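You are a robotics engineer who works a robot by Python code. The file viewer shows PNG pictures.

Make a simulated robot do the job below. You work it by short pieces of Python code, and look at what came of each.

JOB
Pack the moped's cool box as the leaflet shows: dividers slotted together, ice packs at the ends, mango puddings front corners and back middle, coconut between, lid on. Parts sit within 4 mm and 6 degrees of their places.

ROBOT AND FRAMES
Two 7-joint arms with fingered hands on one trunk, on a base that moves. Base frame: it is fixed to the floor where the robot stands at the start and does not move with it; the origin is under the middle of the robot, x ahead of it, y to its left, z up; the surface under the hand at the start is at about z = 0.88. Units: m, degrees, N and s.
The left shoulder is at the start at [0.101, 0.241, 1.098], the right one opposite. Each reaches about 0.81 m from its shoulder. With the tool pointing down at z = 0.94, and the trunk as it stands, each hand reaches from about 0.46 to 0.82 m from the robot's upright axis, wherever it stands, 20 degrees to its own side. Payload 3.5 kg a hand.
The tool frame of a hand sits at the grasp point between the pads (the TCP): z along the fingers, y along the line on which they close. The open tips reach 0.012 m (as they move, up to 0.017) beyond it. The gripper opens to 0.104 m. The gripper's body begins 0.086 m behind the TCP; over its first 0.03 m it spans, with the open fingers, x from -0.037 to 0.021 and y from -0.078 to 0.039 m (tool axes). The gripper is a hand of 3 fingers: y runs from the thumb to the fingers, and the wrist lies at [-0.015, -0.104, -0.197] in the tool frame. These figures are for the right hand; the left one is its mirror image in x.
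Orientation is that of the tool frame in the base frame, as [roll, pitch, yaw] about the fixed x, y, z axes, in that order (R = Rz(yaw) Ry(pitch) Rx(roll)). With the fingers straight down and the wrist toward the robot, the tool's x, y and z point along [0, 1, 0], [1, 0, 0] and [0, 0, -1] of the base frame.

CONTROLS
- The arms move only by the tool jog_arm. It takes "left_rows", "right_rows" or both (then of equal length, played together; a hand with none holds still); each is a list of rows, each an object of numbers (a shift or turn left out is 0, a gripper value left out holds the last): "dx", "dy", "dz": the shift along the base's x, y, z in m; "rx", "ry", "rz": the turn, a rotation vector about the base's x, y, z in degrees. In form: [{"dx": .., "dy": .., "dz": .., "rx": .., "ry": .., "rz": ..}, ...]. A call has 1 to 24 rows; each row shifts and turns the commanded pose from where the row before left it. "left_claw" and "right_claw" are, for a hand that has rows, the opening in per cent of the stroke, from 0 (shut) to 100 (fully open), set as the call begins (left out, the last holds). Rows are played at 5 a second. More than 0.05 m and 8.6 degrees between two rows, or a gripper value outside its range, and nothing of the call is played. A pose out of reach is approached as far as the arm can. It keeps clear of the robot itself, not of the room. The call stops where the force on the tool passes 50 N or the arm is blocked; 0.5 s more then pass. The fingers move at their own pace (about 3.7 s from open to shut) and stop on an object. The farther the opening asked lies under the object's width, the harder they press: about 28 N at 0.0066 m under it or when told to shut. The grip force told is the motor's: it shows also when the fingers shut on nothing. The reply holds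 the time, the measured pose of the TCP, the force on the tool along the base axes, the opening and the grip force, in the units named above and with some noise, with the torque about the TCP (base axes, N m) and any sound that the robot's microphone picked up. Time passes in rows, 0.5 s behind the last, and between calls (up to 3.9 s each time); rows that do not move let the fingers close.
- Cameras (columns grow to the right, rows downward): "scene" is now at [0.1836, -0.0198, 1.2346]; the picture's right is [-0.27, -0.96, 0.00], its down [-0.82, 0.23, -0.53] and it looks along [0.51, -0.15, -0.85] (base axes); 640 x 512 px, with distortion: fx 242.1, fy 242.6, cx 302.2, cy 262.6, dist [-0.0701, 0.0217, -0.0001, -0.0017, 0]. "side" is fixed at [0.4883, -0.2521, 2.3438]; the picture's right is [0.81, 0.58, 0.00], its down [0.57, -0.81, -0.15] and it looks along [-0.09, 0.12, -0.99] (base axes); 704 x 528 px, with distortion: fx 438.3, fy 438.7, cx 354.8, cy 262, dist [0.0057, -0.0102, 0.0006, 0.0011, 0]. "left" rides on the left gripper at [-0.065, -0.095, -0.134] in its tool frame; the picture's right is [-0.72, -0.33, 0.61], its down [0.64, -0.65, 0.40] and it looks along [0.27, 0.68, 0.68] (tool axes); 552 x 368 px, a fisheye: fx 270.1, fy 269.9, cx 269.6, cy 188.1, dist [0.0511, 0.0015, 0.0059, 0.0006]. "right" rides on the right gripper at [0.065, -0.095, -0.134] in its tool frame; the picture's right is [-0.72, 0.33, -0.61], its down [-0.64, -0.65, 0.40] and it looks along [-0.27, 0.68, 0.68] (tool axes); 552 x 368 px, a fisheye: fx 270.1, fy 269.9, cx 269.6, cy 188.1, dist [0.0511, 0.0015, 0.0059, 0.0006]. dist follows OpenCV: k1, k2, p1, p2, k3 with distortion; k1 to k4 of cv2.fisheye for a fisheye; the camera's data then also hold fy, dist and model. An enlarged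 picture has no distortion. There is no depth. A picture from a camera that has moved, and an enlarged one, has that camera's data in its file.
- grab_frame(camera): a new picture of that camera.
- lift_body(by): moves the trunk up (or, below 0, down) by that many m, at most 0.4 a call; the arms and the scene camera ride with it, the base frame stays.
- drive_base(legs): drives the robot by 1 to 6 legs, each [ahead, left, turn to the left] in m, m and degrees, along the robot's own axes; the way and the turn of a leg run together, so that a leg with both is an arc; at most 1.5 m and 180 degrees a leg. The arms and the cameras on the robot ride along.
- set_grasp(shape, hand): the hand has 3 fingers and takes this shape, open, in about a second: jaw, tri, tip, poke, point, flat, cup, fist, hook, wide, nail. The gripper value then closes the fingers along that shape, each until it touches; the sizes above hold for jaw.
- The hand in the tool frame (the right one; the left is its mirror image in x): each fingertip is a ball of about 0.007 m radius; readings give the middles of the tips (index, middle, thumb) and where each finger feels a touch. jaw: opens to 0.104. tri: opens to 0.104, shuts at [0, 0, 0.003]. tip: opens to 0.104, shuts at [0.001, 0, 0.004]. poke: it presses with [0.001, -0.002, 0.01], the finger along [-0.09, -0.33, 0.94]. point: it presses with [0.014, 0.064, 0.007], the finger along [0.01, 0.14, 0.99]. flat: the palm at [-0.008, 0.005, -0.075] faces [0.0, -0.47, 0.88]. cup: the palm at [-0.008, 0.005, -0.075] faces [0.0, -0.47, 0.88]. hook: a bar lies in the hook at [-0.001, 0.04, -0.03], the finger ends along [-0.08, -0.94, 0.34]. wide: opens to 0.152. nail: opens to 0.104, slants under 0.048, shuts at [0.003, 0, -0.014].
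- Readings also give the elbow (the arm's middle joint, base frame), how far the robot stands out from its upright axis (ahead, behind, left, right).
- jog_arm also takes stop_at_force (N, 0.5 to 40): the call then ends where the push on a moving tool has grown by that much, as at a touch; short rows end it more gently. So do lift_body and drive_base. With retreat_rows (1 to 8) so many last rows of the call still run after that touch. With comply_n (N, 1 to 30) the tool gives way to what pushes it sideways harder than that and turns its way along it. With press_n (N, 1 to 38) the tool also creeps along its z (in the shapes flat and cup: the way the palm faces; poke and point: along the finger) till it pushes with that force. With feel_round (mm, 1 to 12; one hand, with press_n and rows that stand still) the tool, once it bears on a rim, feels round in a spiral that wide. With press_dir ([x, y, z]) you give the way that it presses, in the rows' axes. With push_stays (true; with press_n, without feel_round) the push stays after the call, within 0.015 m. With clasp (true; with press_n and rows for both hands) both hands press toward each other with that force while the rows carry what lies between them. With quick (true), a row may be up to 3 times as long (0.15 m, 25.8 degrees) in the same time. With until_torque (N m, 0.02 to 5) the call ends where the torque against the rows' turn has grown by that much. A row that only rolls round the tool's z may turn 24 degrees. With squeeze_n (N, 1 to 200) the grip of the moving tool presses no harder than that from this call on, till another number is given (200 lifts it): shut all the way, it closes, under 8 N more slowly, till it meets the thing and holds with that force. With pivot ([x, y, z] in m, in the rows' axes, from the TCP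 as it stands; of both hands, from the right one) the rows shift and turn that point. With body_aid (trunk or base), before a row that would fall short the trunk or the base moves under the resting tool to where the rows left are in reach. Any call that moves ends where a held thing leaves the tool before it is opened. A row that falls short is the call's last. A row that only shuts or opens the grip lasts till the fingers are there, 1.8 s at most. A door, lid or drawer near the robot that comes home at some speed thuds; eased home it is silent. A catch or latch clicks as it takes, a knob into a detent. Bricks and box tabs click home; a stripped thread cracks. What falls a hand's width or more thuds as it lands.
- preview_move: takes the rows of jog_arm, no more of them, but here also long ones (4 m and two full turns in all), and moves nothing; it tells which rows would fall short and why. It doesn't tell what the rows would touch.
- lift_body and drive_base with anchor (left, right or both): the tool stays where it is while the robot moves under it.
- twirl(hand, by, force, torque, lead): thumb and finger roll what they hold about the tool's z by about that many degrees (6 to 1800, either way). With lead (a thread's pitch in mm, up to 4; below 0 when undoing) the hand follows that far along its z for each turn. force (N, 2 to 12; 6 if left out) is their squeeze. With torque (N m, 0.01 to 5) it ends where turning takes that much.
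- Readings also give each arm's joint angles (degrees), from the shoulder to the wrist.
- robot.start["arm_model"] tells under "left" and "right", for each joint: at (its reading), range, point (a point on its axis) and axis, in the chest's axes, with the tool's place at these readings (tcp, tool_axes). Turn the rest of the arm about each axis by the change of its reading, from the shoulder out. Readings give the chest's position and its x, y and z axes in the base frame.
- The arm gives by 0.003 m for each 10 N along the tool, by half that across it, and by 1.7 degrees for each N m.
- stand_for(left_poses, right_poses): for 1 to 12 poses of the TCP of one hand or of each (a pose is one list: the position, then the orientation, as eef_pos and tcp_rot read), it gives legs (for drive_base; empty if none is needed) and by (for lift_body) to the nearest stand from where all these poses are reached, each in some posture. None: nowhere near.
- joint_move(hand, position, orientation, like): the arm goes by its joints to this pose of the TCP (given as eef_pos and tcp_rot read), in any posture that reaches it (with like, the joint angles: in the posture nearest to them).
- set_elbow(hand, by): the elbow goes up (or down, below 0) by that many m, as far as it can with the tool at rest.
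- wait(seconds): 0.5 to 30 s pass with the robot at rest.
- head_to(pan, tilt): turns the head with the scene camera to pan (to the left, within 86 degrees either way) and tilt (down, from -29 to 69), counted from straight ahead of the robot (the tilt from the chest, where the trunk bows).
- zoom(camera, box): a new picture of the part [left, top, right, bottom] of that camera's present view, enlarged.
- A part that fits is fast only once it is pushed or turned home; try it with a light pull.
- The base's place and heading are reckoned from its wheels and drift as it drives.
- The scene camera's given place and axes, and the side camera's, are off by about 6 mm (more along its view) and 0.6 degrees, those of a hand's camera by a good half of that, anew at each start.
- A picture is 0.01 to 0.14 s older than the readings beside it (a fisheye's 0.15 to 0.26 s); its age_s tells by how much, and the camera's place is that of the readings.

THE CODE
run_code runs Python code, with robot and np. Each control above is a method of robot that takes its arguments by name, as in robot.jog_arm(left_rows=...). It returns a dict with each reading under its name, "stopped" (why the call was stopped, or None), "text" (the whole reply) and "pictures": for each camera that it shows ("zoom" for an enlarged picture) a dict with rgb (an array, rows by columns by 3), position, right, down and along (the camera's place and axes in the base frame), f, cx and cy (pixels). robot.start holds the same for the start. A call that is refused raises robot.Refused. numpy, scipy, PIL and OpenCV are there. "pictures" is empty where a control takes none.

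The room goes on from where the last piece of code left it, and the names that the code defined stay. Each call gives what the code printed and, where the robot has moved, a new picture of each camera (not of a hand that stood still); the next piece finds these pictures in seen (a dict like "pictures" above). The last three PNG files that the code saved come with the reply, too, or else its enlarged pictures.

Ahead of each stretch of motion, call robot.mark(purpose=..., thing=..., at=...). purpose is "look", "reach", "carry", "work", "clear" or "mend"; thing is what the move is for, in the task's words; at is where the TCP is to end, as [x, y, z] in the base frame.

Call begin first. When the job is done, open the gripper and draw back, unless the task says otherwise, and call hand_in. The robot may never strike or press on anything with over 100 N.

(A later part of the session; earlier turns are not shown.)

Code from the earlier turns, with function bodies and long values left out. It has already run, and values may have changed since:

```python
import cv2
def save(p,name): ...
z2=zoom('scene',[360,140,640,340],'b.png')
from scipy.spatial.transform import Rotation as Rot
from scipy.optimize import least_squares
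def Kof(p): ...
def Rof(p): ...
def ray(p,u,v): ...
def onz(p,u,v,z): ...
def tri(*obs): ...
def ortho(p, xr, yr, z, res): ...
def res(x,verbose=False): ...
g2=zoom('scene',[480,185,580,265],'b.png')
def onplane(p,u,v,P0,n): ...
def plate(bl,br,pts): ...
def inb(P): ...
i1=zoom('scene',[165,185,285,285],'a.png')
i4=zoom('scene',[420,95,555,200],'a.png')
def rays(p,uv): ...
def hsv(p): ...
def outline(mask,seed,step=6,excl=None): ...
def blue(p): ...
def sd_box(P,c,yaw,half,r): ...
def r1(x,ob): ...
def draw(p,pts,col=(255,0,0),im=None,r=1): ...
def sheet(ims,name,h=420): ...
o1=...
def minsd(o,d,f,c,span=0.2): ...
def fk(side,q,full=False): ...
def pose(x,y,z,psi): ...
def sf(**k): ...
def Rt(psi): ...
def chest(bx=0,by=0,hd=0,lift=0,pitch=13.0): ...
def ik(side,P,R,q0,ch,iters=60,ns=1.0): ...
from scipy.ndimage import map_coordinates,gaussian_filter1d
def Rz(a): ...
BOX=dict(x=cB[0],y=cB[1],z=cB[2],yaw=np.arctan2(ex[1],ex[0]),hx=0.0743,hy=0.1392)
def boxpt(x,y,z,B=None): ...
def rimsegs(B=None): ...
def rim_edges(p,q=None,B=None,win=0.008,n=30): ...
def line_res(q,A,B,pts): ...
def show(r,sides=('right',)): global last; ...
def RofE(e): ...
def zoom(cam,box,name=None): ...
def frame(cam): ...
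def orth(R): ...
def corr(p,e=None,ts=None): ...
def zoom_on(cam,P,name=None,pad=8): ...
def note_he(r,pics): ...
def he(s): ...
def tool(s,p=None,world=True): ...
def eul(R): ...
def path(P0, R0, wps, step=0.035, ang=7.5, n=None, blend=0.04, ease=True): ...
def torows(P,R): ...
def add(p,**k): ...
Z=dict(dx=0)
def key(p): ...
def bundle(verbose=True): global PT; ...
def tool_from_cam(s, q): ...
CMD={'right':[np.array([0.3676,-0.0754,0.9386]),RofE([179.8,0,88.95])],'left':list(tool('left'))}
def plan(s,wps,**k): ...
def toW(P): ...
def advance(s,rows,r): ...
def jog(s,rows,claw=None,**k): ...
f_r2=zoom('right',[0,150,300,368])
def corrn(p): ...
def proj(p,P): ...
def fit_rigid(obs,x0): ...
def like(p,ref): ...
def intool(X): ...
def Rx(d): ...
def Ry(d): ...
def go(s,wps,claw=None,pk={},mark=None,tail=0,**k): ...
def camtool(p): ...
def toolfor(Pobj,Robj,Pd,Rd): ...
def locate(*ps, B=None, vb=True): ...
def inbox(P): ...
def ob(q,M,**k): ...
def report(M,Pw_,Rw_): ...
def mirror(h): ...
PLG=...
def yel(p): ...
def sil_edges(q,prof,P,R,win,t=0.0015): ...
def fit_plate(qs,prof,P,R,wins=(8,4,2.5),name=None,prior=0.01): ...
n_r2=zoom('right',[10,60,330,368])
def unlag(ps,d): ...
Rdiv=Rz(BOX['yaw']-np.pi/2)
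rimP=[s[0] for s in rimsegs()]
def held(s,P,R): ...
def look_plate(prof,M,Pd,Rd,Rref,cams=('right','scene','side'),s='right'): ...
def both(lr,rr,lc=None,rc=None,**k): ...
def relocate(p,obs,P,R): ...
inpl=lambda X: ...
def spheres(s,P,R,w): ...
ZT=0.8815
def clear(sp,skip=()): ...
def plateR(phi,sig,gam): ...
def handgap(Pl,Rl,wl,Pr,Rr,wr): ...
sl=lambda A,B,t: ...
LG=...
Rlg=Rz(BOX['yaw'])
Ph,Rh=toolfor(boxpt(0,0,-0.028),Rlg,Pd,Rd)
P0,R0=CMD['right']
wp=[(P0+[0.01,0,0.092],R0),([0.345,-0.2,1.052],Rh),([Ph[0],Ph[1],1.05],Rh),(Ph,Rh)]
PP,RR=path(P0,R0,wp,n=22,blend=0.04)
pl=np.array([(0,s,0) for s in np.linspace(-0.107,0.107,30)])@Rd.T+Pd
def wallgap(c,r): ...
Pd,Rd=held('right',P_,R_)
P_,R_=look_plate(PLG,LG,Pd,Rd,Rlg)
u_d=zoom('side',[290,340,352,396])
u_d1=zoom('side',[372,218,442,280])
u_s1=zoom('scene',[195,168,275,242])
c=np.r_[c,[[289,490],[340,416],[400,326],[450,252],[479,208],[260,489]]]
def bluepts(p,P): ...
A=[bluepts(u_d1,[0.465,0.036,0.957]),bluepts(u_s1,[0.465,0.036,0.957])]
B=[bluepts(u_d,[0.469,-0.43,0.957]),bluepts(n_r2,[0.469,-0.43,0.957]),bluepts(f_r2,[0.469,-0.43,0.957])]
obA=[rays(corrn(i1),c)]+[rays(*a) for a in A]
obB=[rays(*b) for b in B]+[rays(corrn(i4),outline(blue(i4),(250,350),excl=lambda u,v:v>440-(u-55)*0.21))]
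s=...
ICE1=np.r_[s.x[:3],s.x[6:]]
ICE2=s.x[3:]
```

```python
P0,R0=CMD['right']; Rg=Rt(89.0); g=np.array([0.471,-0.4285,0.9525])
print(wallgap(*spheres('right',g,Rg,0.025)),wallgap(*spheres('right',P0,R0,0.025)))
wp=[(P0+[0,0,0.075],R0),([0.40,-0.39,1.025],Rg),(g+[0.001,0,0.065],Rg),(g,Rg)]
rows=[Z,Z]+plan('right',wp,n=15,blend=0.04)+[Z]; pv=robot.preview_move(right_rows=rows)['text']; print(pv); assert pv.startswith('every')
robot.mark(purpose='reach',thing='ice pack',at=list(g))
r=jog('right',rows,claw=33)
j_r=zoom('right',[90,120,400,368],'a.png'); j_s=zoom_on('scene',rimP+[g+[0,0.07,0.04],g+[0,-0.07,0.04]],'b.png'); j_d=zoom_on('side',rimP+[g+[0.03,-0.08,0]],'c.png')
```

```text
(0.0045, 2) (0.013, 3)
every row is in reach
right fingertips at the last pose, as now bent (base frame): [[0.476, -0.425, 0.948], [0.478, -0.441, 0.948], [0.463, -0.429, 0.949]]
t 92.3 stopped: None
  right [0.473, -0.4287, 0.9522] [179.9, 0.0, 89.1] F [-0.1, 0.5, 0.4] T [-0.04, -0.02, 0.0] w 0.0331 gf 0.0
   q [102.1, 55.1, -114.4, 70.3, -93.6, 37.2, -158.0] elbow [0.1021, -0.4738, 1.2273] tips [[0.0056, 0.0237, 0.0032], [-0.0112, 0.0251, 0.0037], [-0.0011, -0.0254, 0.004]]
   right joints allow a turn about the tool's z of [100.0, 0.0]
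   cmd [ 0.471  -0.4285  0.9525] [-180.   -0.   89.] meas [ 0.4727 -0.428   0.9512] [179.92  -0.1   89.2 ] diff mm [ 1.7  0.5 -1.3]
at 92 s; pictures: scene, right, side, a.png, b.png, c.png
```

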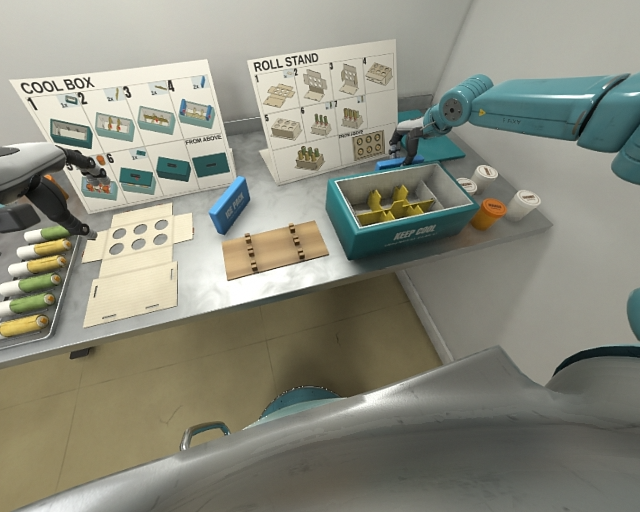

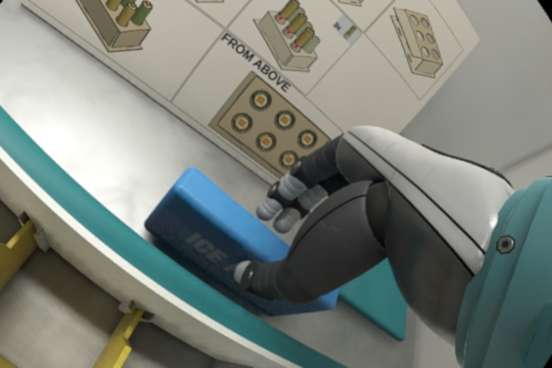

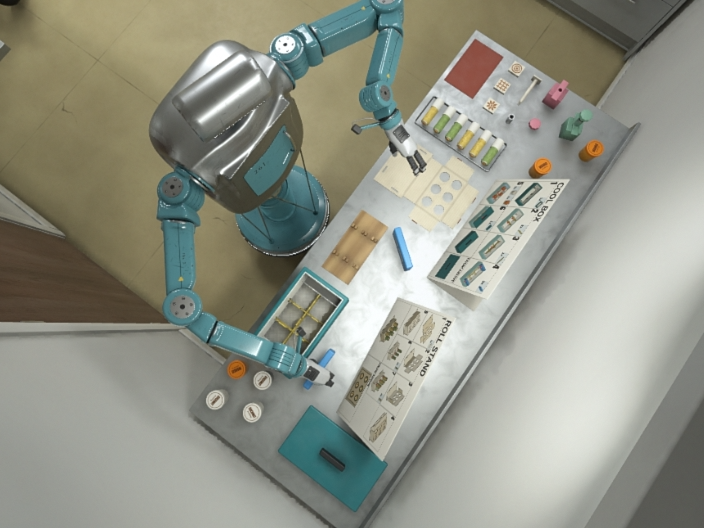

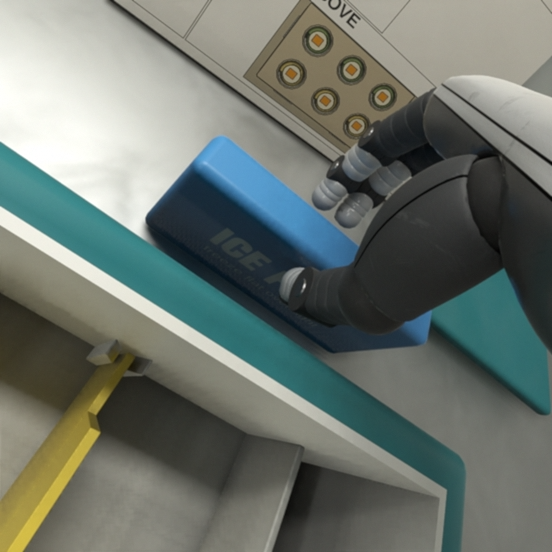

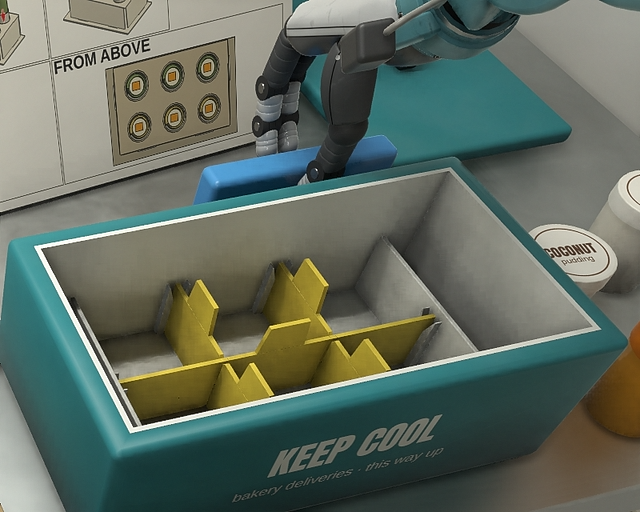

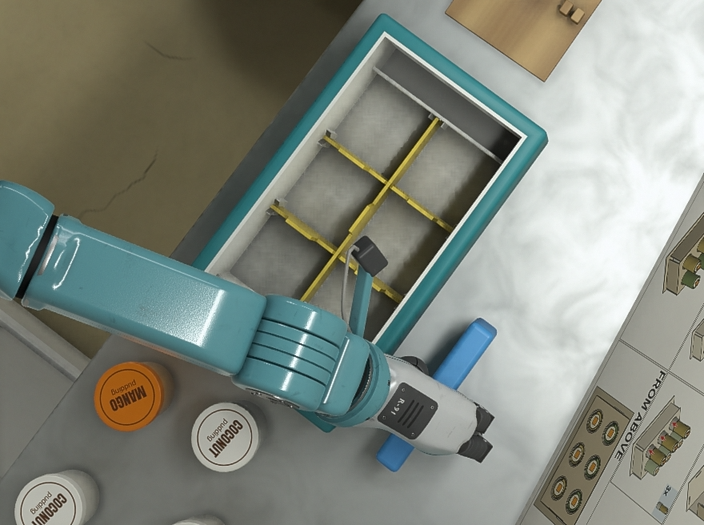

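```python
IH=np.array([0.011,0.069,0.0383]); IR=0.0045
def sd_ice(X,P,R):
    q=np.abs((X-P)@R)-(IH-IR); return np.linalg.norm(np.maximum(q,0),axis=-1)+np.minimum(q.max(-1),0)-IR
gi=np.arange(300)+0.5; SPH=np.c_[np.cos(np.pi*(1+5**.5)*gi)*np.sqrt(1-(1-gi/150)**2),np.sin(np.pi*(1+5**.5)*gi)*np.sqrt(1-(1-gi/150)**2),1-gi/150]
ICEPTS=np.concatenate([(IH-IR)*[a,b,c]+SPH*IR for a in(-1,1) for b in(-1,1) for c in(-1,1)])
def hull_samples(uv,step=6):
    h=cv2.convexHull(uv.astype(np.float32))[:,0].astype(float); h=np.r_[h,h[:1]]; L=np.r_[0,np.cumsum(np.linalg.norm(np.diff(h,axis=0),axis=1))]; f=lambda s:np.c_[np.interp(s%L[-1],L,h[:,0]),np.interp(s%L[-1],L,h[:,1])]
    s=np.arange(0,L[-1],step); p=f(s); d=f(s+1)-f(s-1); n=np.c_[d[:,1],-d[:,0]]; n/=np.linalg.norm(n,axis=1,keepdims=True); n*=np.sign(((p-p.mean(0))*n).sum(1))[:,None]; return p,n
def occluded(q,uv,sp,P,m=0.003):
    if sp is None: return np.zeros(len(uv),bool)
    o,d=rays(q,uv); v=sp[0]-o; t=d@v.T; return ((np.sqrt(np.maximum((v*v).sum(1)-t*t,0))<sp[1]+m)&(t>0.05)).any(1)
def fit_ice(qs,P,R,sp=None,wins=(14,7,3.5),name=None,prior=(0.01,0.15)):
    x=np.zeros(6); f=lambda x:(P+x[:3],Rot.from_rotvec(x[3:]).as_matrix()@R)
    for w in wins:
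        ed=[]; Pp,Rr=f(x)
        for q in qs:
            im=q['rgb'].astype(float); F=im[...,2]-0.75*im[...,1]-0.25*im[...,0]; Fn=(im[...,2]-im[...,1])/(im[...,2]+6); H,W=F.shape; p,n=hull_samples(proj(q,ICEPTS@Rr.T+Pp)); k=~occluded(q,p,sp,Pp); pts=[]
            for a,nn in zip(p[k],n[k]):
                s=np.arange(-w-4,w+4.01,0.25); uv=a+s[:,None]*nn
                if uv.min()<1 or uv[:,0].max()>W-2 or uv[:,1].max()>H-2: continue
                y=map_coordinates(F,[uv[:,1],uv[:,0]],order=1); yn=gaussian_filter1d(map_coordinates(Fn,[uv[:,1],uv[:,0]],order=1),3); g=-gaussian_filter1d(y,3,order=1)*4
                ii=np.arange(16,len(s)-16); gg=np.where((yn[ii-11]>0.13)&(yn[ii+12]<0.1),g[ii],0); j=ii[gg.argmax()]
                if gg.max()<4 or g[j]<g[j-1] or g[j]<g[j+1]: continue
                pts.append(a+s[j]*nn)
            if pts: ed.append((q,np.array(pts),rays(q,pts)))
        def rs(x,split=False):
            Pp,Rr=f(x); r=[minsd(o,d,lambda X:sd_ice(X,Pp,Rr),Pp)/np.linalg.norm(Pp-o)*q['f'] for q,_,(o,d) in ed]
            return r if split else np.concatenate(r+[x/np.repeat(prior,3)])
        x=least_squares(lambda y:rs(y-1),x+1,loss='cauchy',f_scale=max(w/4,0.7),x_scale=np.r_[[0.001]*3,[0.015]*3],diff_step=1e-5).x-1
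    print('ice fit',[(e[0]['cam'],len(r),round(float(np.median(np.abs(r))),2)) for e,r in zip(ed,rs(x,True))]); Pp,Rr=f(x)
    if name:
        ims=[]
        for q,pts,_ in ed:
            im=draw(q,hull_samples(proj(q,ICEPTS@Rr.T+Pp),3)[0],(255,255,0)); ims.append(draw(q,pts,im=im,r=2))
        sheet(ims,name,520)
    return Pp,Rr
Pi=np.array([ICE2[0],ICE2[1],0.9202]); Ri=Rz(ICE2[2]-np.pi/2)
Pd,Rd=held('right',Pi,Ri); sp0=lambda w,s='right':spheres(s,np.zeros(3),np.eye(3),w)
Pd,Rd=fit_ice([camtool(j_r)],Pd,Rd,sp0(0.025),name='a.png',prior=(0.003,0.01)); t=-Rd.T@Pd; print('tcp in ice',t,eul(Rd.T))
```

```text
ice fit [('right', 45, 0.1)]
tcp in ice [0.0033 0.0029 0.0317] [179.88  -0.03  89.87]
at 92 s; pictures: a.png
```

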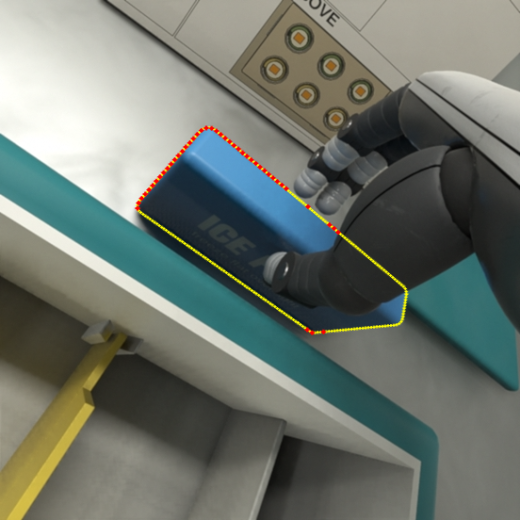

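```python
r=jog('right',[dict(dx=-0.0023,dy=-0.0012)]+[Z]*4,claw=0,squeeze_n=12)
robot.mark(purpose='carry',thing='ice pack',at=list(CMD['right'][0]+[0,0,0.015]))
r=jog('right',[dict(dz=0.004),dict(dz=0.007),dict(dz=0.004),Z,Z])
j_r=zoom('right',[90,120,400,368]); Pd,Rd=fit_ice([camtool(j_r)],Pd,Rd,sp0(0.018),name='a.png',prior=(0.003,0.05)); t=-Rd.T@Pd; print('tcp in ice',t,eul(Rd.T))
```

```text
t 93.8 stopped: None
  right [0.4701, -0.4302, 0.9518] [179.9, 0.0, 89.1] F [0.1, -0.6, -0.5] T [-0.02, -0.01, -0.04] w 0.0203 gf 11.4
   q [102.3, 55.8, -114.5, 71.1, -94.0, 37.2, -157.8] elbow [0.0986, -0.4752, 1.2273] tips [[0.0055, 0.015, 0.0037], [-0.0109, 0.0158, 0.004], [-0.0001, -0.0185, 0.0019]]
   left_mean force [0.18, 0.36, -0.31]
   right_mean force [0.15, 0.07, -0.08]
   right_touch [[0.0062, 0.0103, 0.0043], [-0.0118, 0.0097, 0.0042], [0.0003, -0.013, 0.0011]]
   right joints allow a turn about the tool's z of [100.0, 0.0]
   cmd [ 0.4687 -0.4297  0.9525] [-180.   -0.   89.] meas [ 0.4699 -0.4299  0.952 ] [-179.95    0.     89.11] diff mm [ 1.2 -0.2 -0.5]
t 94.9 stopped: None
  right [0.47, -0.4307, 0.9662] [179.9, -0.1, 89.1] F [-0.1, 0.8, -2.6] T [-0.01, -0.02, -0.01] w 0.0195 gf 12.1
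   q [104.0, 56.5, -113.8, 72.1, -93.8, 39.3, -158.1] elbow [0.0974, -0.4779, 1.2331] tips [[0.0055, 0.015, 0.0037], [-0.0112, 0.0149, 0.0038], [-0.0001, -0.0182, 0.0022]]
   left_mean force [0.08, 0.39, 0.16]
   right_mean force [-0.4, -0.18, -2.78]
   right_touch [[0.0062, 0.0096, 0.0042], [-0.0105, 0.0093, 0.0045], [-0.0008, -0.0131, 0.0026]]
   right joints allow a turn about the tool's z of [100.0, 0.0]
   cmd [ 0.4687 -0.4297  0.9675] [-180.   -0.   89.] meas [ 0.4693 -0.4297  0.9659] [179.97  -0.11  89.15] diff mm [ 0.6 -0.  -1.6]
ice fit [('right', 38, 0.09)]
tcp in ice [0.0016 0.001  0.0316] [-179.41   -0.32   89.08]
at 95 s; pictures: scene, right, side, a.png
```

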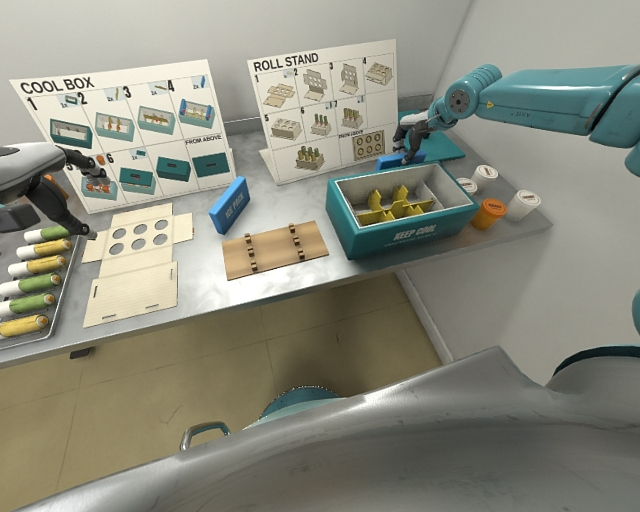

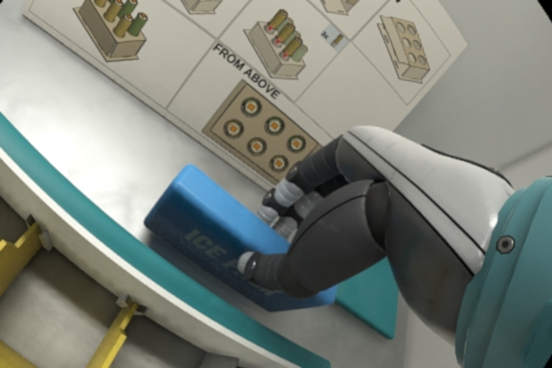

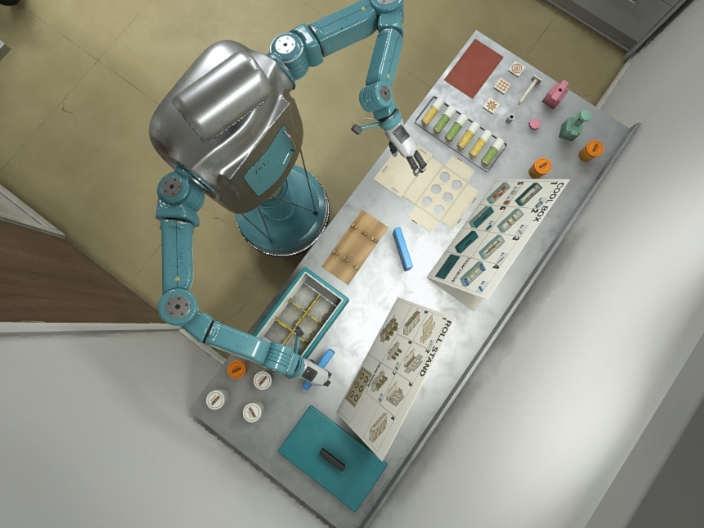

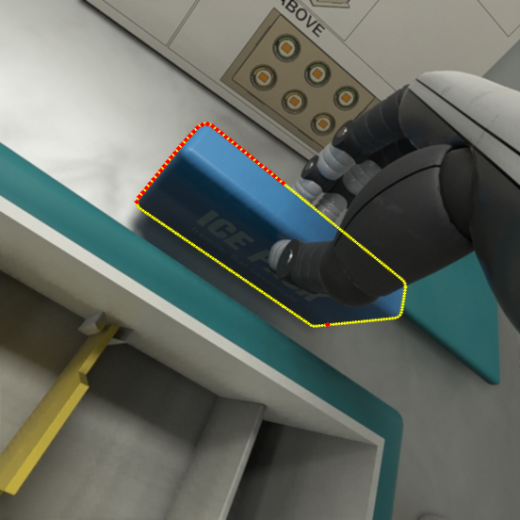

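```python
Ph,Rh=toolfor(boxpt(0,-0.122,0.0383+0.008),Rdiv,Pd,Rd); print(Ph,eul(Rh))
P0,R0=CMD['right']; wp=[([P0[0],P0[1],1.078],R0),([Ph[0],Ph[1],1.078],Rh),(Ph,Rh)]
PP,RR=path(P0,R0,wp,n=20,blend=0.03); pl=np.array([(a,s,-0.0383) for a in(-0.011,0.011) for s in np.linspace(-0.069,0.069,20)])@Rd.T+Pd
print([wallgap(pl@r_.as_matrix().T+p,0)[0] for p,r_ in zip(PP,RR)])
r=go('right',wp,pk=dict(n=20,blend=0.03),tail=2,mark=('carry','ice pack'))
def look_ice(Pd,Rd,Rref,s='right'):
    Pt,Rt_=CMD[s]; P,R=Rt_@Pd+Pt,Rt_@Rd; pts=ICEPTS[::50]@R.T+P; qs=[]
    for c in (s,'scene','side'):
        if c==s: a=zoom(c,[10,60,330,368] if s=='right' else [222,60,542,368]); b=zoom(c,[90,120,400,368] if s=='right' else [152,120,462,368]); locate(a,b)
        else: a=zoom_on(c,rimP); b=zoom_on(c,pts,pad=12); locate(a)
        qs.append(corrn(b))
    P,R=fit_ice(qs,P,R,spheres(s,Pt,Rt_,0.018),name='a.png'); print('centre',np.round(inbox(P)*1000,1),eul(Rref.T@R))
    for e in (1,-1): print('  bottom end',np.round(inbox(R@[0,e*0.069,-0.0383]+P)*1000,1))
    return P,R
P_,R_=look_ice(Pd,Rd,Rdiv)
q=corrn(g2); W=boxpt(0.0715,0,0); ex=Rz(BOX['yaw'])[:,0]
print('partition',[np.round(inbox(onplane(q,u,v,W,ex))*1000,1) for u,v in [(172,92),(180,90),(73,196)]]); q=corrn(z2); print('inner',[np.round(inbox(onz(q,u,v,BOX['z']))*1000,1) for u,v in [(76,180),(197,362),(594,256),(409,109)]])
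```

```text
[ 0.3318 -0.474   1.0607] [-179.41   -0.32   -1.56]
[0.0384, 0.0384, 0.0384, 0.0384, 0.0413, 0.0382, 0.0281, 0.0254, 0.0253, 0.0252, 0.0252, 0.0252, 0.0252, 0.0252, 0.0253, 0.0253, 0.0253, 0.0253, 0.0253, 0.0201, 0.0085]
t 99.4 stopped: None
  right [0.3309, -0.4743, 1.0605] [-179.6, -0.4, -1.3] F [-0.3, -0.1, -3.0] T [0.01, 0.01, -0.01] w 0.0195 gf 12.5
   q [125.4, 59.9, -122.0, 96.2, -107.7, 101.7, -58.4] elbow [0.0649, -0.4897, 1.2904] tips [[0.006, 0.0136, 0.0033], [-0.0121, 0.0149, 0.0029], [-0.0001, -0.0182, 0.0022]]
   left_mean force [-0.11, -0.19, -0.11]
   right_mean force [0.18, -0.3, -2.71]
   right_touch [[0.006, 0.0099, 0.0025], [-0.0108, 0.0099, 0.0044], [0.0006, -0.0133, 0.0024]]
   right joints allow a turn about the tool's z of [80.0, -90.0]
   cmd [ 0.3318 -0.474   1.0607] [-179.41   -0.32   -1.56] meas [ 0.3312 -0.4733  1.0603] [-179.51   -0.49   -1.29] diff mm [-0.6  0.7 -0.4]
locate right [[(1, 12), (2, 6), (3, 17)], [(1, 11), (2, 5), (3, 10)]] [-0.2  0.2 -2.6 -2.7  0.5  0.6] rms 0.18
locate scene [[(0, 30), (1, 30), (3, 29)]] [-0.1 -0.3  0.3 -0.1 -0.2  0.3] rms 0.08
locate side [[(0, 30), (1, 15), (3, 30)]] [ 0.  -0.   0.  -0.   0.1  0.2] rms 0.05
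ice fit [('right', 79, 2.31), ('scene', 146, 0.41), ('side', 59, 0.28)]
centre [   0.2 -120.8   45.1] [0.07 0.77 0.08]
  bottom end [  69.3 -120.2    6.8]
  bottom end [ -68.7 -120.4    6.7]
partition [array([  71.5, -110.1,  -44.7]), array([  71.5, -112.8,  -44.6]), array([  71.5, -110.8,  -89.3])]
inner [array([ 68.8, 135.7,   0. ]), array([-71.1, 135.8,   0. ]), array([ -71.9, -133.5,    0. ]), array([  69.8, -135. ,    0. ])]
at 99 s; pictures: scene, right, side, a.png
```

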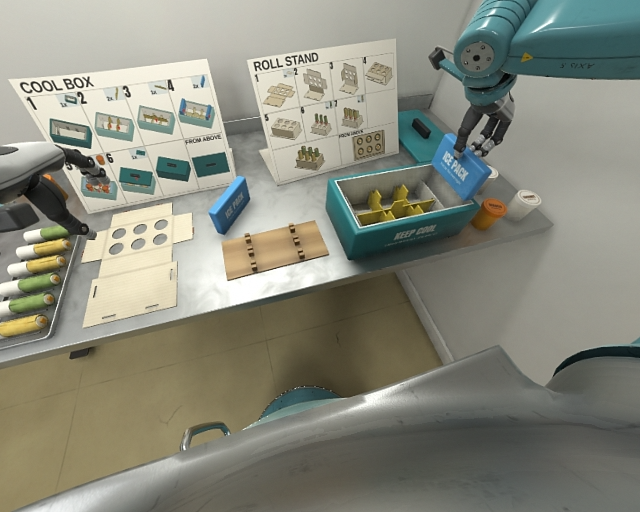

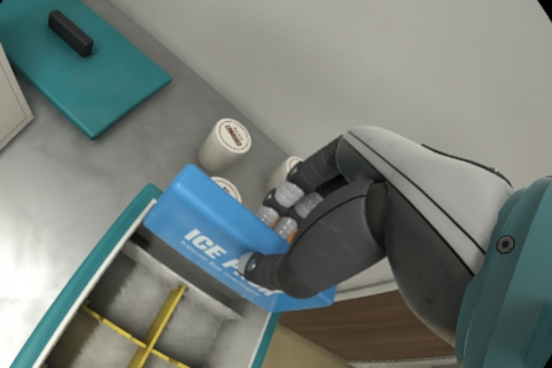

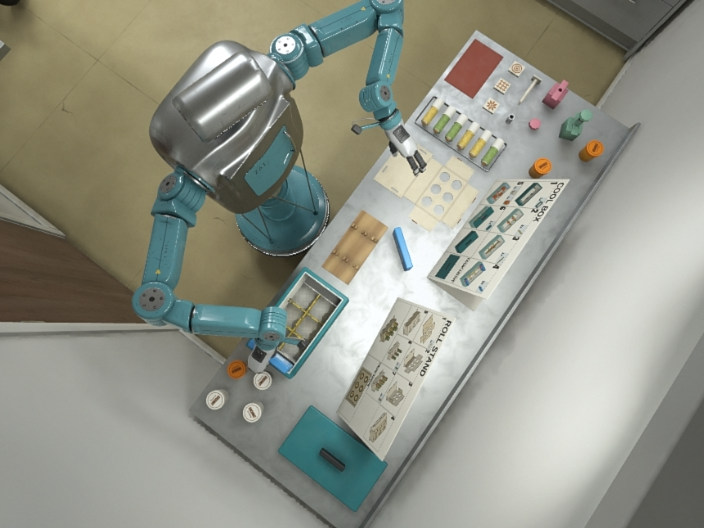

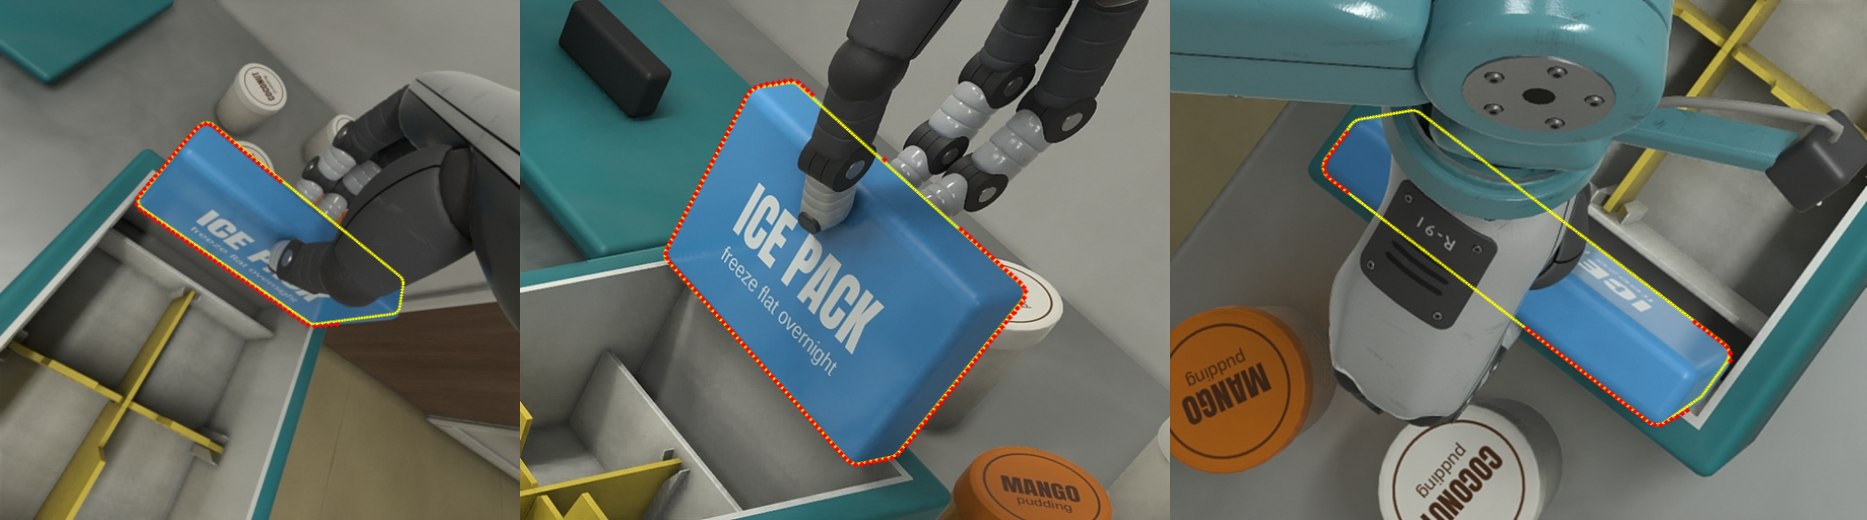

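```python
Pd,Rd=held('right',P_,R_)
wp=[toolfor(boxpt(0,y,0.0383+zb),Rdiv,Pd,Rd) for y,zb in [(-0.1228,-0.008),(-0.1241,-0.035),(-0.1241,-0.0565)]]
r=go('right',wp,pk=dict(n=14,blend=0),tail=2,mark=('carry','ice pack'),stop_at_force=3)
P_,R_=look_ice(Pd,Rd,Rdiv)
```

```text
t 102.8 stopped: None
  right [0.3325, -0.4773, 0.9966] [180.0, -0.4, -1.4] F [-0.2, 1.4, -2.2] T [0.02, -0.01, 0.02] w 0.0195 gf 12.3
   q [117.7, 59.6, -123.6, 95.8, -111.3, 95.2, -53.9] elbow [0.0752, -0.4883, 1.2648] tips [[0.006, 0.0136, 0.0033], [-0.0121, 0.0149, 0.0029], [-0.0001, -0.0182, 0.0022]]
   left_mean force [0.05, 0.17, 0.07]
   right_mean force [0.21, 0.71, -2.36]
   right_touch [[0.0061, 0.0099, 0.0027], [-0.0118, 0.0104, 0.0028], [0.0004, -0.0126, 0.003]]
   right joints allow a turn about the tool's z of [90.0, -90.0]
   cmd [ 0.3316 -0.4768  0.9975] [179.81  -0.26  -1.63] meas [ 0.3329 -0.4764  0.997 ] [179.95  -0.32  -1.24] diff mm [ 1.2  0.5 -0.5]
locate right [[(1, 9), (3, 15)], [(1, 9), (3, 9)]] [ 0.5 -1.  -1.5 -2.   0.8  0.9] rms 0.10
locate scene [[(0, 30), (1, 30), (3, 29)]] [-0.1 -0.3  0.2 -0.1 -0.3  0.4] rms 0.07
locate side [[(0, 30), (1, 17), (3, 30)]] [ 0.  -0.   0.  -0.   0.1  0.2] rms 0.05
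ice fit [('right', 67, 0.46), ('scene', 62, 0.27), ('side', 69, 0.17)]
centre [   1.9 -124.8  -16.7] [ 0.3  -0.8   0.03]
  bottom end [  71.1 -125.3  -54.6]
  bottom end [ -66.9 -125.4  -55.3]
at 103 s; pictures: scene, right, side, a.png
```

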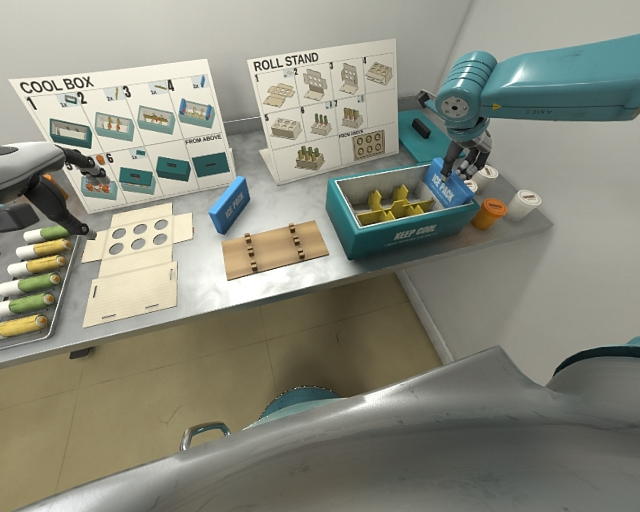

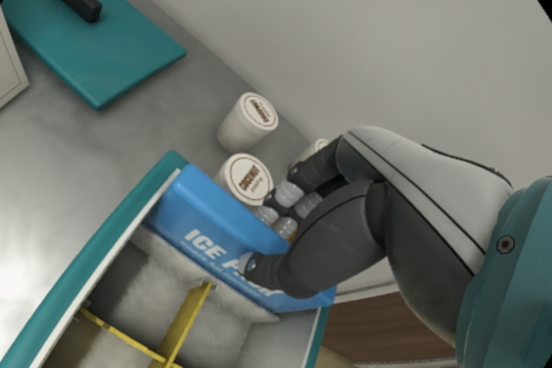

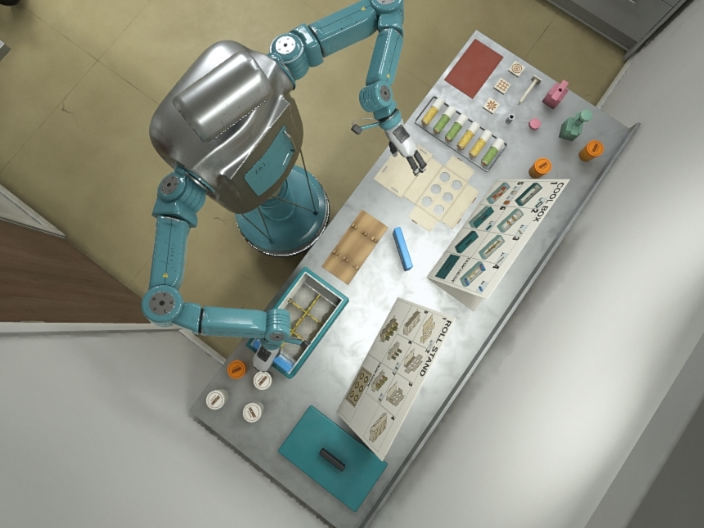

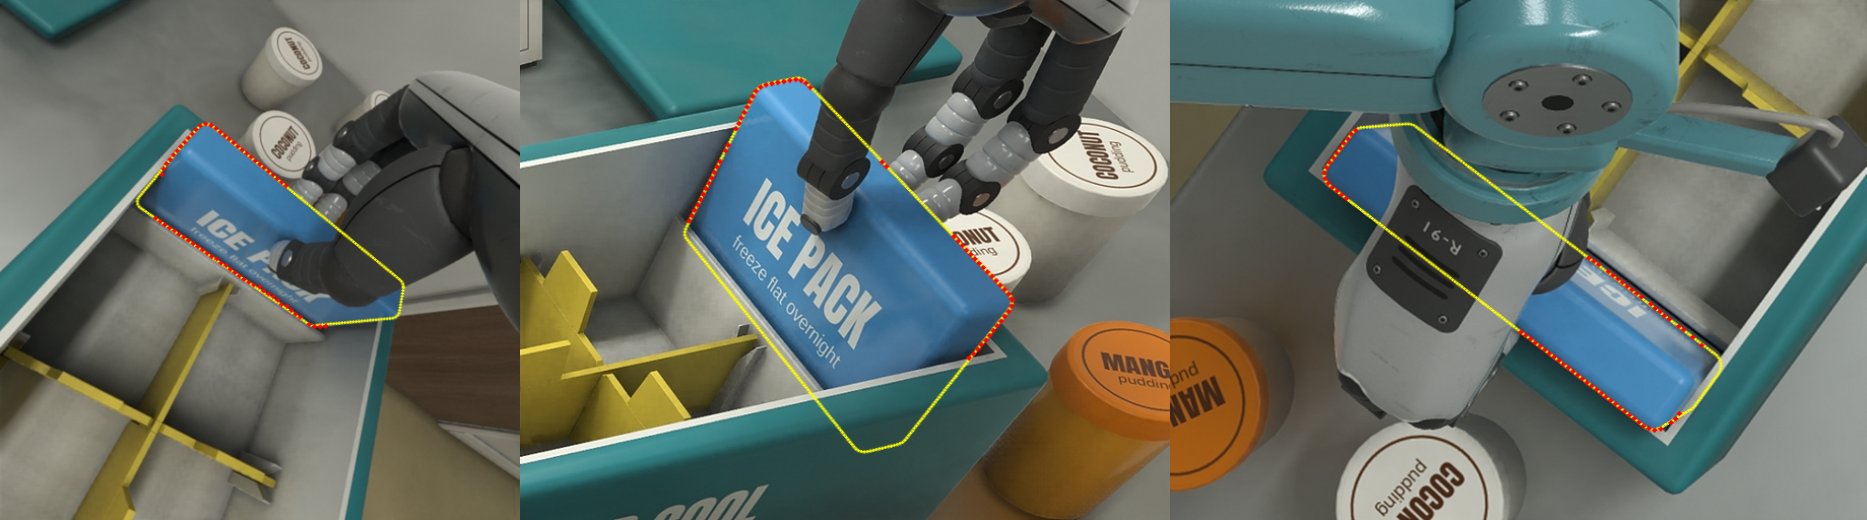

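```python
qR=last['right_joint angles']; qL=last['left_joint angles']; CH=(np.array(last['chest axes']).T,np.array(last['chest position']))
a1=np.degrees(ICE1[2])
for s,q0,ps,pp in [('right',qR,a1+180,-0.6),('left',qL,a1+180,-0.6),('left',qL,a1,-0.6),('left',qL,a1+180,179.4)]:
    for lam in (-20,-10,0,10,20):
        o=[ik(s,P,Rt(psi)@Ry(lam),q0,CH) for P,psi in [((0.466,0.035,0.952),ps),((0.45,0.02,1.0),ps),((0.333,-0.226,1.07),pp),((0.333,-0.226,0.997),pp)]]
        print(s,round(ps),pp,lam,[(round(m),round(e,3),round(q[3]),round(q[6])) for q,m,e,_ in o])
```

```text
right 142 -0.6 -20 [(18, np.float64(0.0), 68, -154), (19, np.float64(0.0), 78, -153), (8, np.float64(0.0), 75, -52), (12, np.float64(0.0), 75, -47)]
right 142 -0.6 -10 [(2, np.float64(0.0), 62, -170), (6, np.float64(0.0), 73, -166), (13, np.float64(0.0), 86, -41), (16, np.float64(0.0), 86, -35)]
right 142 -0.6 0 [(-14, np.float64(0.0), 54, -186), (-7, np.float64(0.0), 65, -179), (16, np.float64(0.0), 96, -29), (19, np.float64(0.0), 96, -23)]
right 142 -0.6 10 [(-26, np.float64(0.0), 41, -198), (-16, np.float64(0.0), 56, -188), (19, np.float64(0.0), 105, -17), (20, np.float64(0.0), 105, -11)]
right 142 -0.6 20 [(-45, np.float64(0.001), 11, -217), (-25, np.float64(0.0), 44, -197), (19, np.float64(0.0), 113, -6), (20, np.float64(0.0), 113, 1)]
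left 142 -0.6 -20 [(30, np.float64(0.0), 74, 133), (28, np.float64(0.0), 79, 137), (-10, np.float64(0.036), 5, -47), (-9, np.float64(0.036), 8, -50)]
left 142 -0.6 -10 [(23, np.float64(0.0), 62, 122), (22, np.float64(0.0), 66, 125), (-10, np.float64(0.013), 9, -48), (-5, np.float64(0.014), 20, -47)]
left 142 -0.6 0 [(14, np.float64(0.0), 43, 107), (14, np.float64(0.0), 50, 111), (0, np.float64(0.0), 34, -37), (1, np.float64(0.0), 35, -39)]
left 142 -0.6 10 [(-3, np.float64(0.009), 7, 85), (-4, np.float64(0.001), 11, 86), (7, np.float64(0.0), 53, -27), (7, np.float64(0.0), 54, -27)]
left 142 -0.6 20 [(-5, np.float64(0.037), 6, 79), (-6, np.float64(0.028), 8, 79), (10, np.float64(0.0), 65, -16), (10, np.float64(0.0), 65, -14)]
left -38 -0.6 -20 [(11, np.float64(0.102), 14, -95), (8, np.float64(0.086), 13, -94), (-10, np.float64(0.036), 5, -47), (-9, np.float64(0.036), 8, -50)]
left -38 -0.6 -10 [(19, np.float64(0.078), 22, -99), (14, np.float64(0.068), 20, -96), (-10, np.float64(0.013), 9, -48), (-5, np.float64(0.014), 20, -47)]
left -38 -0.6 0 [(4, np.float64(0.057), 6, -112), (3, np.float64(0.044), 5, -109), (0, np.float64(0.0), 34, -37), (1, np.float64(0.0), 35, -39)]
left -38 -0.6 10 [(15, np.float64(0.032), 17, -115), (13, np.float64(0.018), 15, -111), (7, np.float64(0.0), 53, -27), (7, np.float64(0.0), 54, -27)]
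left -38 -0.6 20 [(2, np.float64(0.008), 4, -128), (27, np.float64(0.0), 31, -111), (10, np.float64(0.0), 65, -16), (10, np.float64(0.0), 65, -14)]
left 142 179.4 -20 [(30, np.float64(0.0), 74, 133), (28, np.float64(0.0), 79, 137), (-28, np.float64(0.066), 17, 152), (-27, np.float64(0.067), 18, 156)]
left 142 179.4 -10 [(23, np.float64(0.0), 62, 122), (22, np.float64(0.0), 66, 125), (-28, np.float64(0.068), 12, 146), (-27, np.float64(0.075), 13, 149)]
left 142 179.4 0 [(14, np.float64(0.0), 43, 107), (14, np.float64(0.0), 50, 111), (-27, np.float64(0.093), 8, 138), (-27, np.float64(0.09), 9, 142)]
left 142 179.4 10 [(-3, np.float64(0.009), 7, 85), (-4, np.float64(0.001), 11, 86), (-27, np.float64(0.111), 4, 129), (-27, np.float64(0.111), 5, 132)]
left 142 179.4 20 [(-5, np.float64(0.037), 6, 79), (-6, np.float64(0.028), 8, 79), (-27, np.float64(0.122), 1, 125), (-26, np.float64(0.126), 2, 126)]
at 103 s; pictures: none, as the robot has not moved
```

```python
robot.mark(purpose='carry',thing='ice pack',at=list(CMD['right'][0]+[-0.0015,0.0006,-0.0015]))
r=jog('right',[dict(dx=-0.0015,dy=0.0006,dz=-0.0015)])
robot.mark(purpose='clear',thing='ice pack',at=list(CMD['right'][0]))
r=jog('right',[Z,Z],claw=33)
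j_r=zoom('right',[90,120,400,368],'a.png'); j_s=zoom_on('scene',rimP,'b.png')
```

```text
t 103.3 stopped: None
  right [0.3307, -0.4768, 0.9957] [180.0, -0.4, -1.4] F [-0.1, 1.1, -2.3] T [0.0, -0.01, -0.04] w 0.0195 gf 12.0
   q [117.6, 59.9, -123.7, 96.4, -111.5, 95.2, -53.5] elbow [0.0741, -0.4896, 1.2653] tips [[0.006, 0.0136, 0.0033], [-0.0121, 0.0149, 0.0029], [-0.0001, -0.0182, 0.0022]]
   right_touch [[0.0055, 0.0093, 0.0025], [-0.0113, 0.0099, 0.0029], [0.0001, -0.0132, 0.0036]]
   right joints allow a turn about the tool's z of [100.0, -90.0]
   cmd [ 0.3301 -0.4762  0.996 ] [179.81  -0.26  -1.63] meas [ 0.3311 -0.4759  0.9954] [179.99  -0.38  -1.12] diff mm [ 0.9  0.3 -0.5]
t 104.7 stopped: None
  right [0.3307, -0.4767, 0.9958] [-180.0, -0.3, -1.2] F [0.4, -0.3, -0.9] T [-0.04, 0.01, 0.05] w 0.0349 gf 0.0
   q [117.6, 59.8, -123.7, 96.3, -111.5, 95.2, -53.5] elbow [0.0727, -0.4927, 1.2641] tips [[0.006, 0.0226, 0.0032], [-0.011, 0.0237, 0.0037], [0.0, -0.0251, 0.0032]]
   left_mean force [-0.17, -0.08, -0.05]
   right_mean force [-0.13, 0.12, -0.75]
   right joints allow a turn about the tool's z of [100.0, -90.0]
   cmd [ 0.3301 -0.4762  0.996 ] [179.81  -0.26  -1.63] meas [ 0.3311 -0.4758  0.9956] [179.99  -0.38  -1.15] diff mm [ 1.   0.5 -0.4]
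at 105 s; pictures: scene, right, side, a.png, b.png
```

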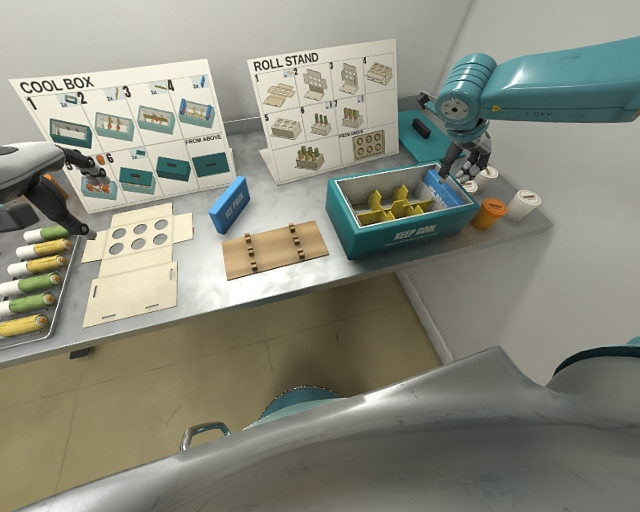

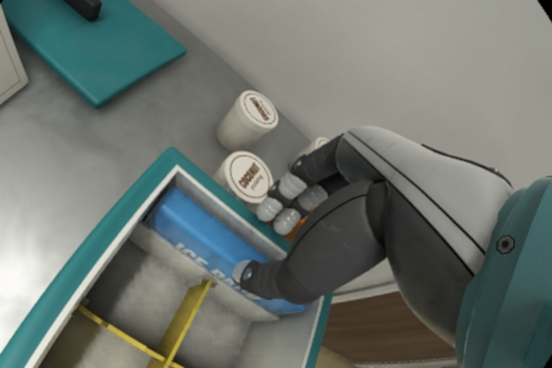

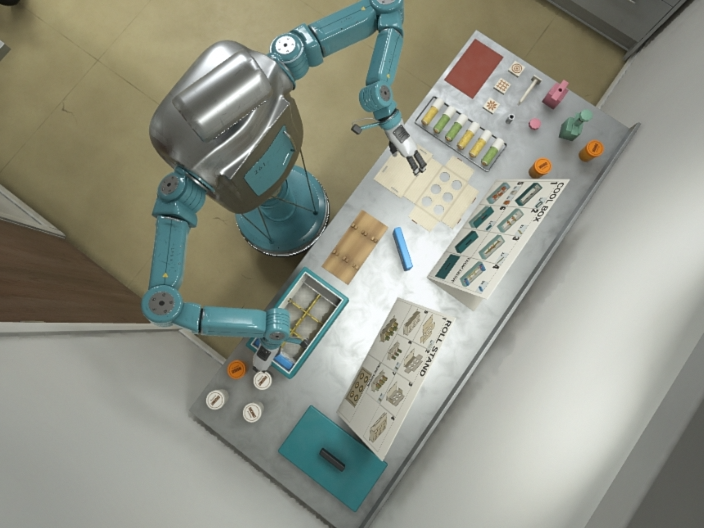

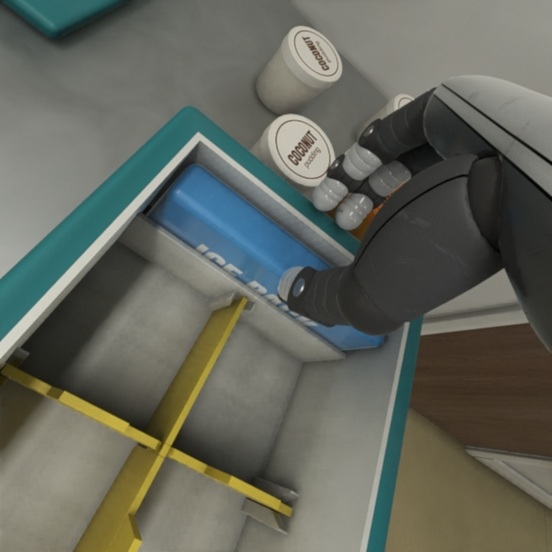

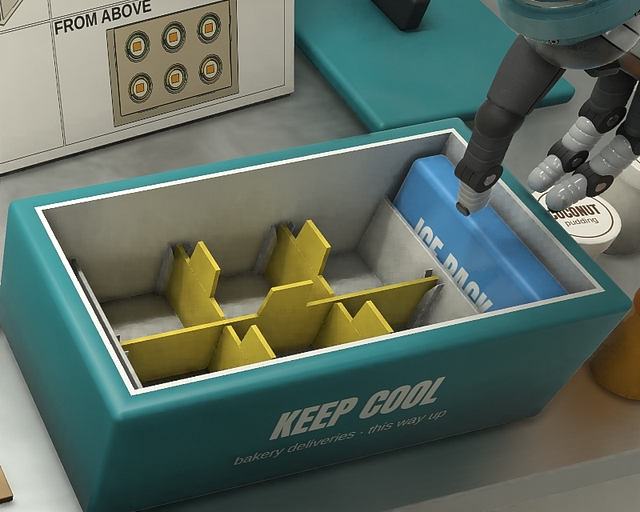

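```python
w_r=zoom('right',[190,70,320,215]); w_lid=zoom('right',[0,0,200,125]); w_r2=zoom('right',[10,60,330,368]); locate(w_r2,j_r); locate(j_s)
P_,R_=fit_ice([corrn(j_r),corrn(j_s)],boxpt(0,-0.124,-0.0507),Rdiv,spheres('right',*CMD['right'],0.025),wins=(7,3.5),prior=(0.003,0.01)); print(np.round(inbox(P_)*1000,1),eul(Rdiv.T@R_))
Ri=Rz(ICE1[2]+np.pi/2); Pi=np.array([ICE1[0],ICE1[1],0.9202]); Rg=Rt(a1+180)@Ry(-14); g=Pi+Ri@[0.001,0.002,0.0315]
P0,R0=CMD['right']
wp=[(P0+[0.005,0.02,0.035],R0),([0.40,-0.22,1.035],Rt(70)@Ry(-7)),(g+[0,-0.005,0.06],Rg),(g,Rg)]
rows=plan('right',wp,n=23,blend=0.04)+[Z]; print(max(np.linalg.norm([w.get(k,0) for k in('rx','ry','rz')]) for w in rows))
print(robot.preview_move(right_rows=rows)['text'])
```

```text
locate right [[(1, 9), (2, 21), (3, 15)], [(1, 10), (2, 21), (3, 9)]] [ 0.3 -1.  -1.7 -2.8  1.6  1.4] rms 0.08
locate scene [[(0, 30), (1, 30), (2, 23), (3, 30)]] [-0.1 -0.2  0.1 -0.2 -0.3  0.2] rms 0.07
ice fit [('right', 36, 0.17), ('scene', 34, 0.08)]
[  -1.8 -122.3  -48.3] [-0.07 -0.12 -0.21]
7.544096641622441
every row is in reach
right fingertips at the last pose, as now bent (base frame): [[0.475, 0.059, 0.947], [0.489, 0.049, 0.95], [0.451, 0.017, 0.948]]
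at 105 s; pictures: scene, side, 422_zoom.png, 423_zoom.png, 424_zoom.png
```

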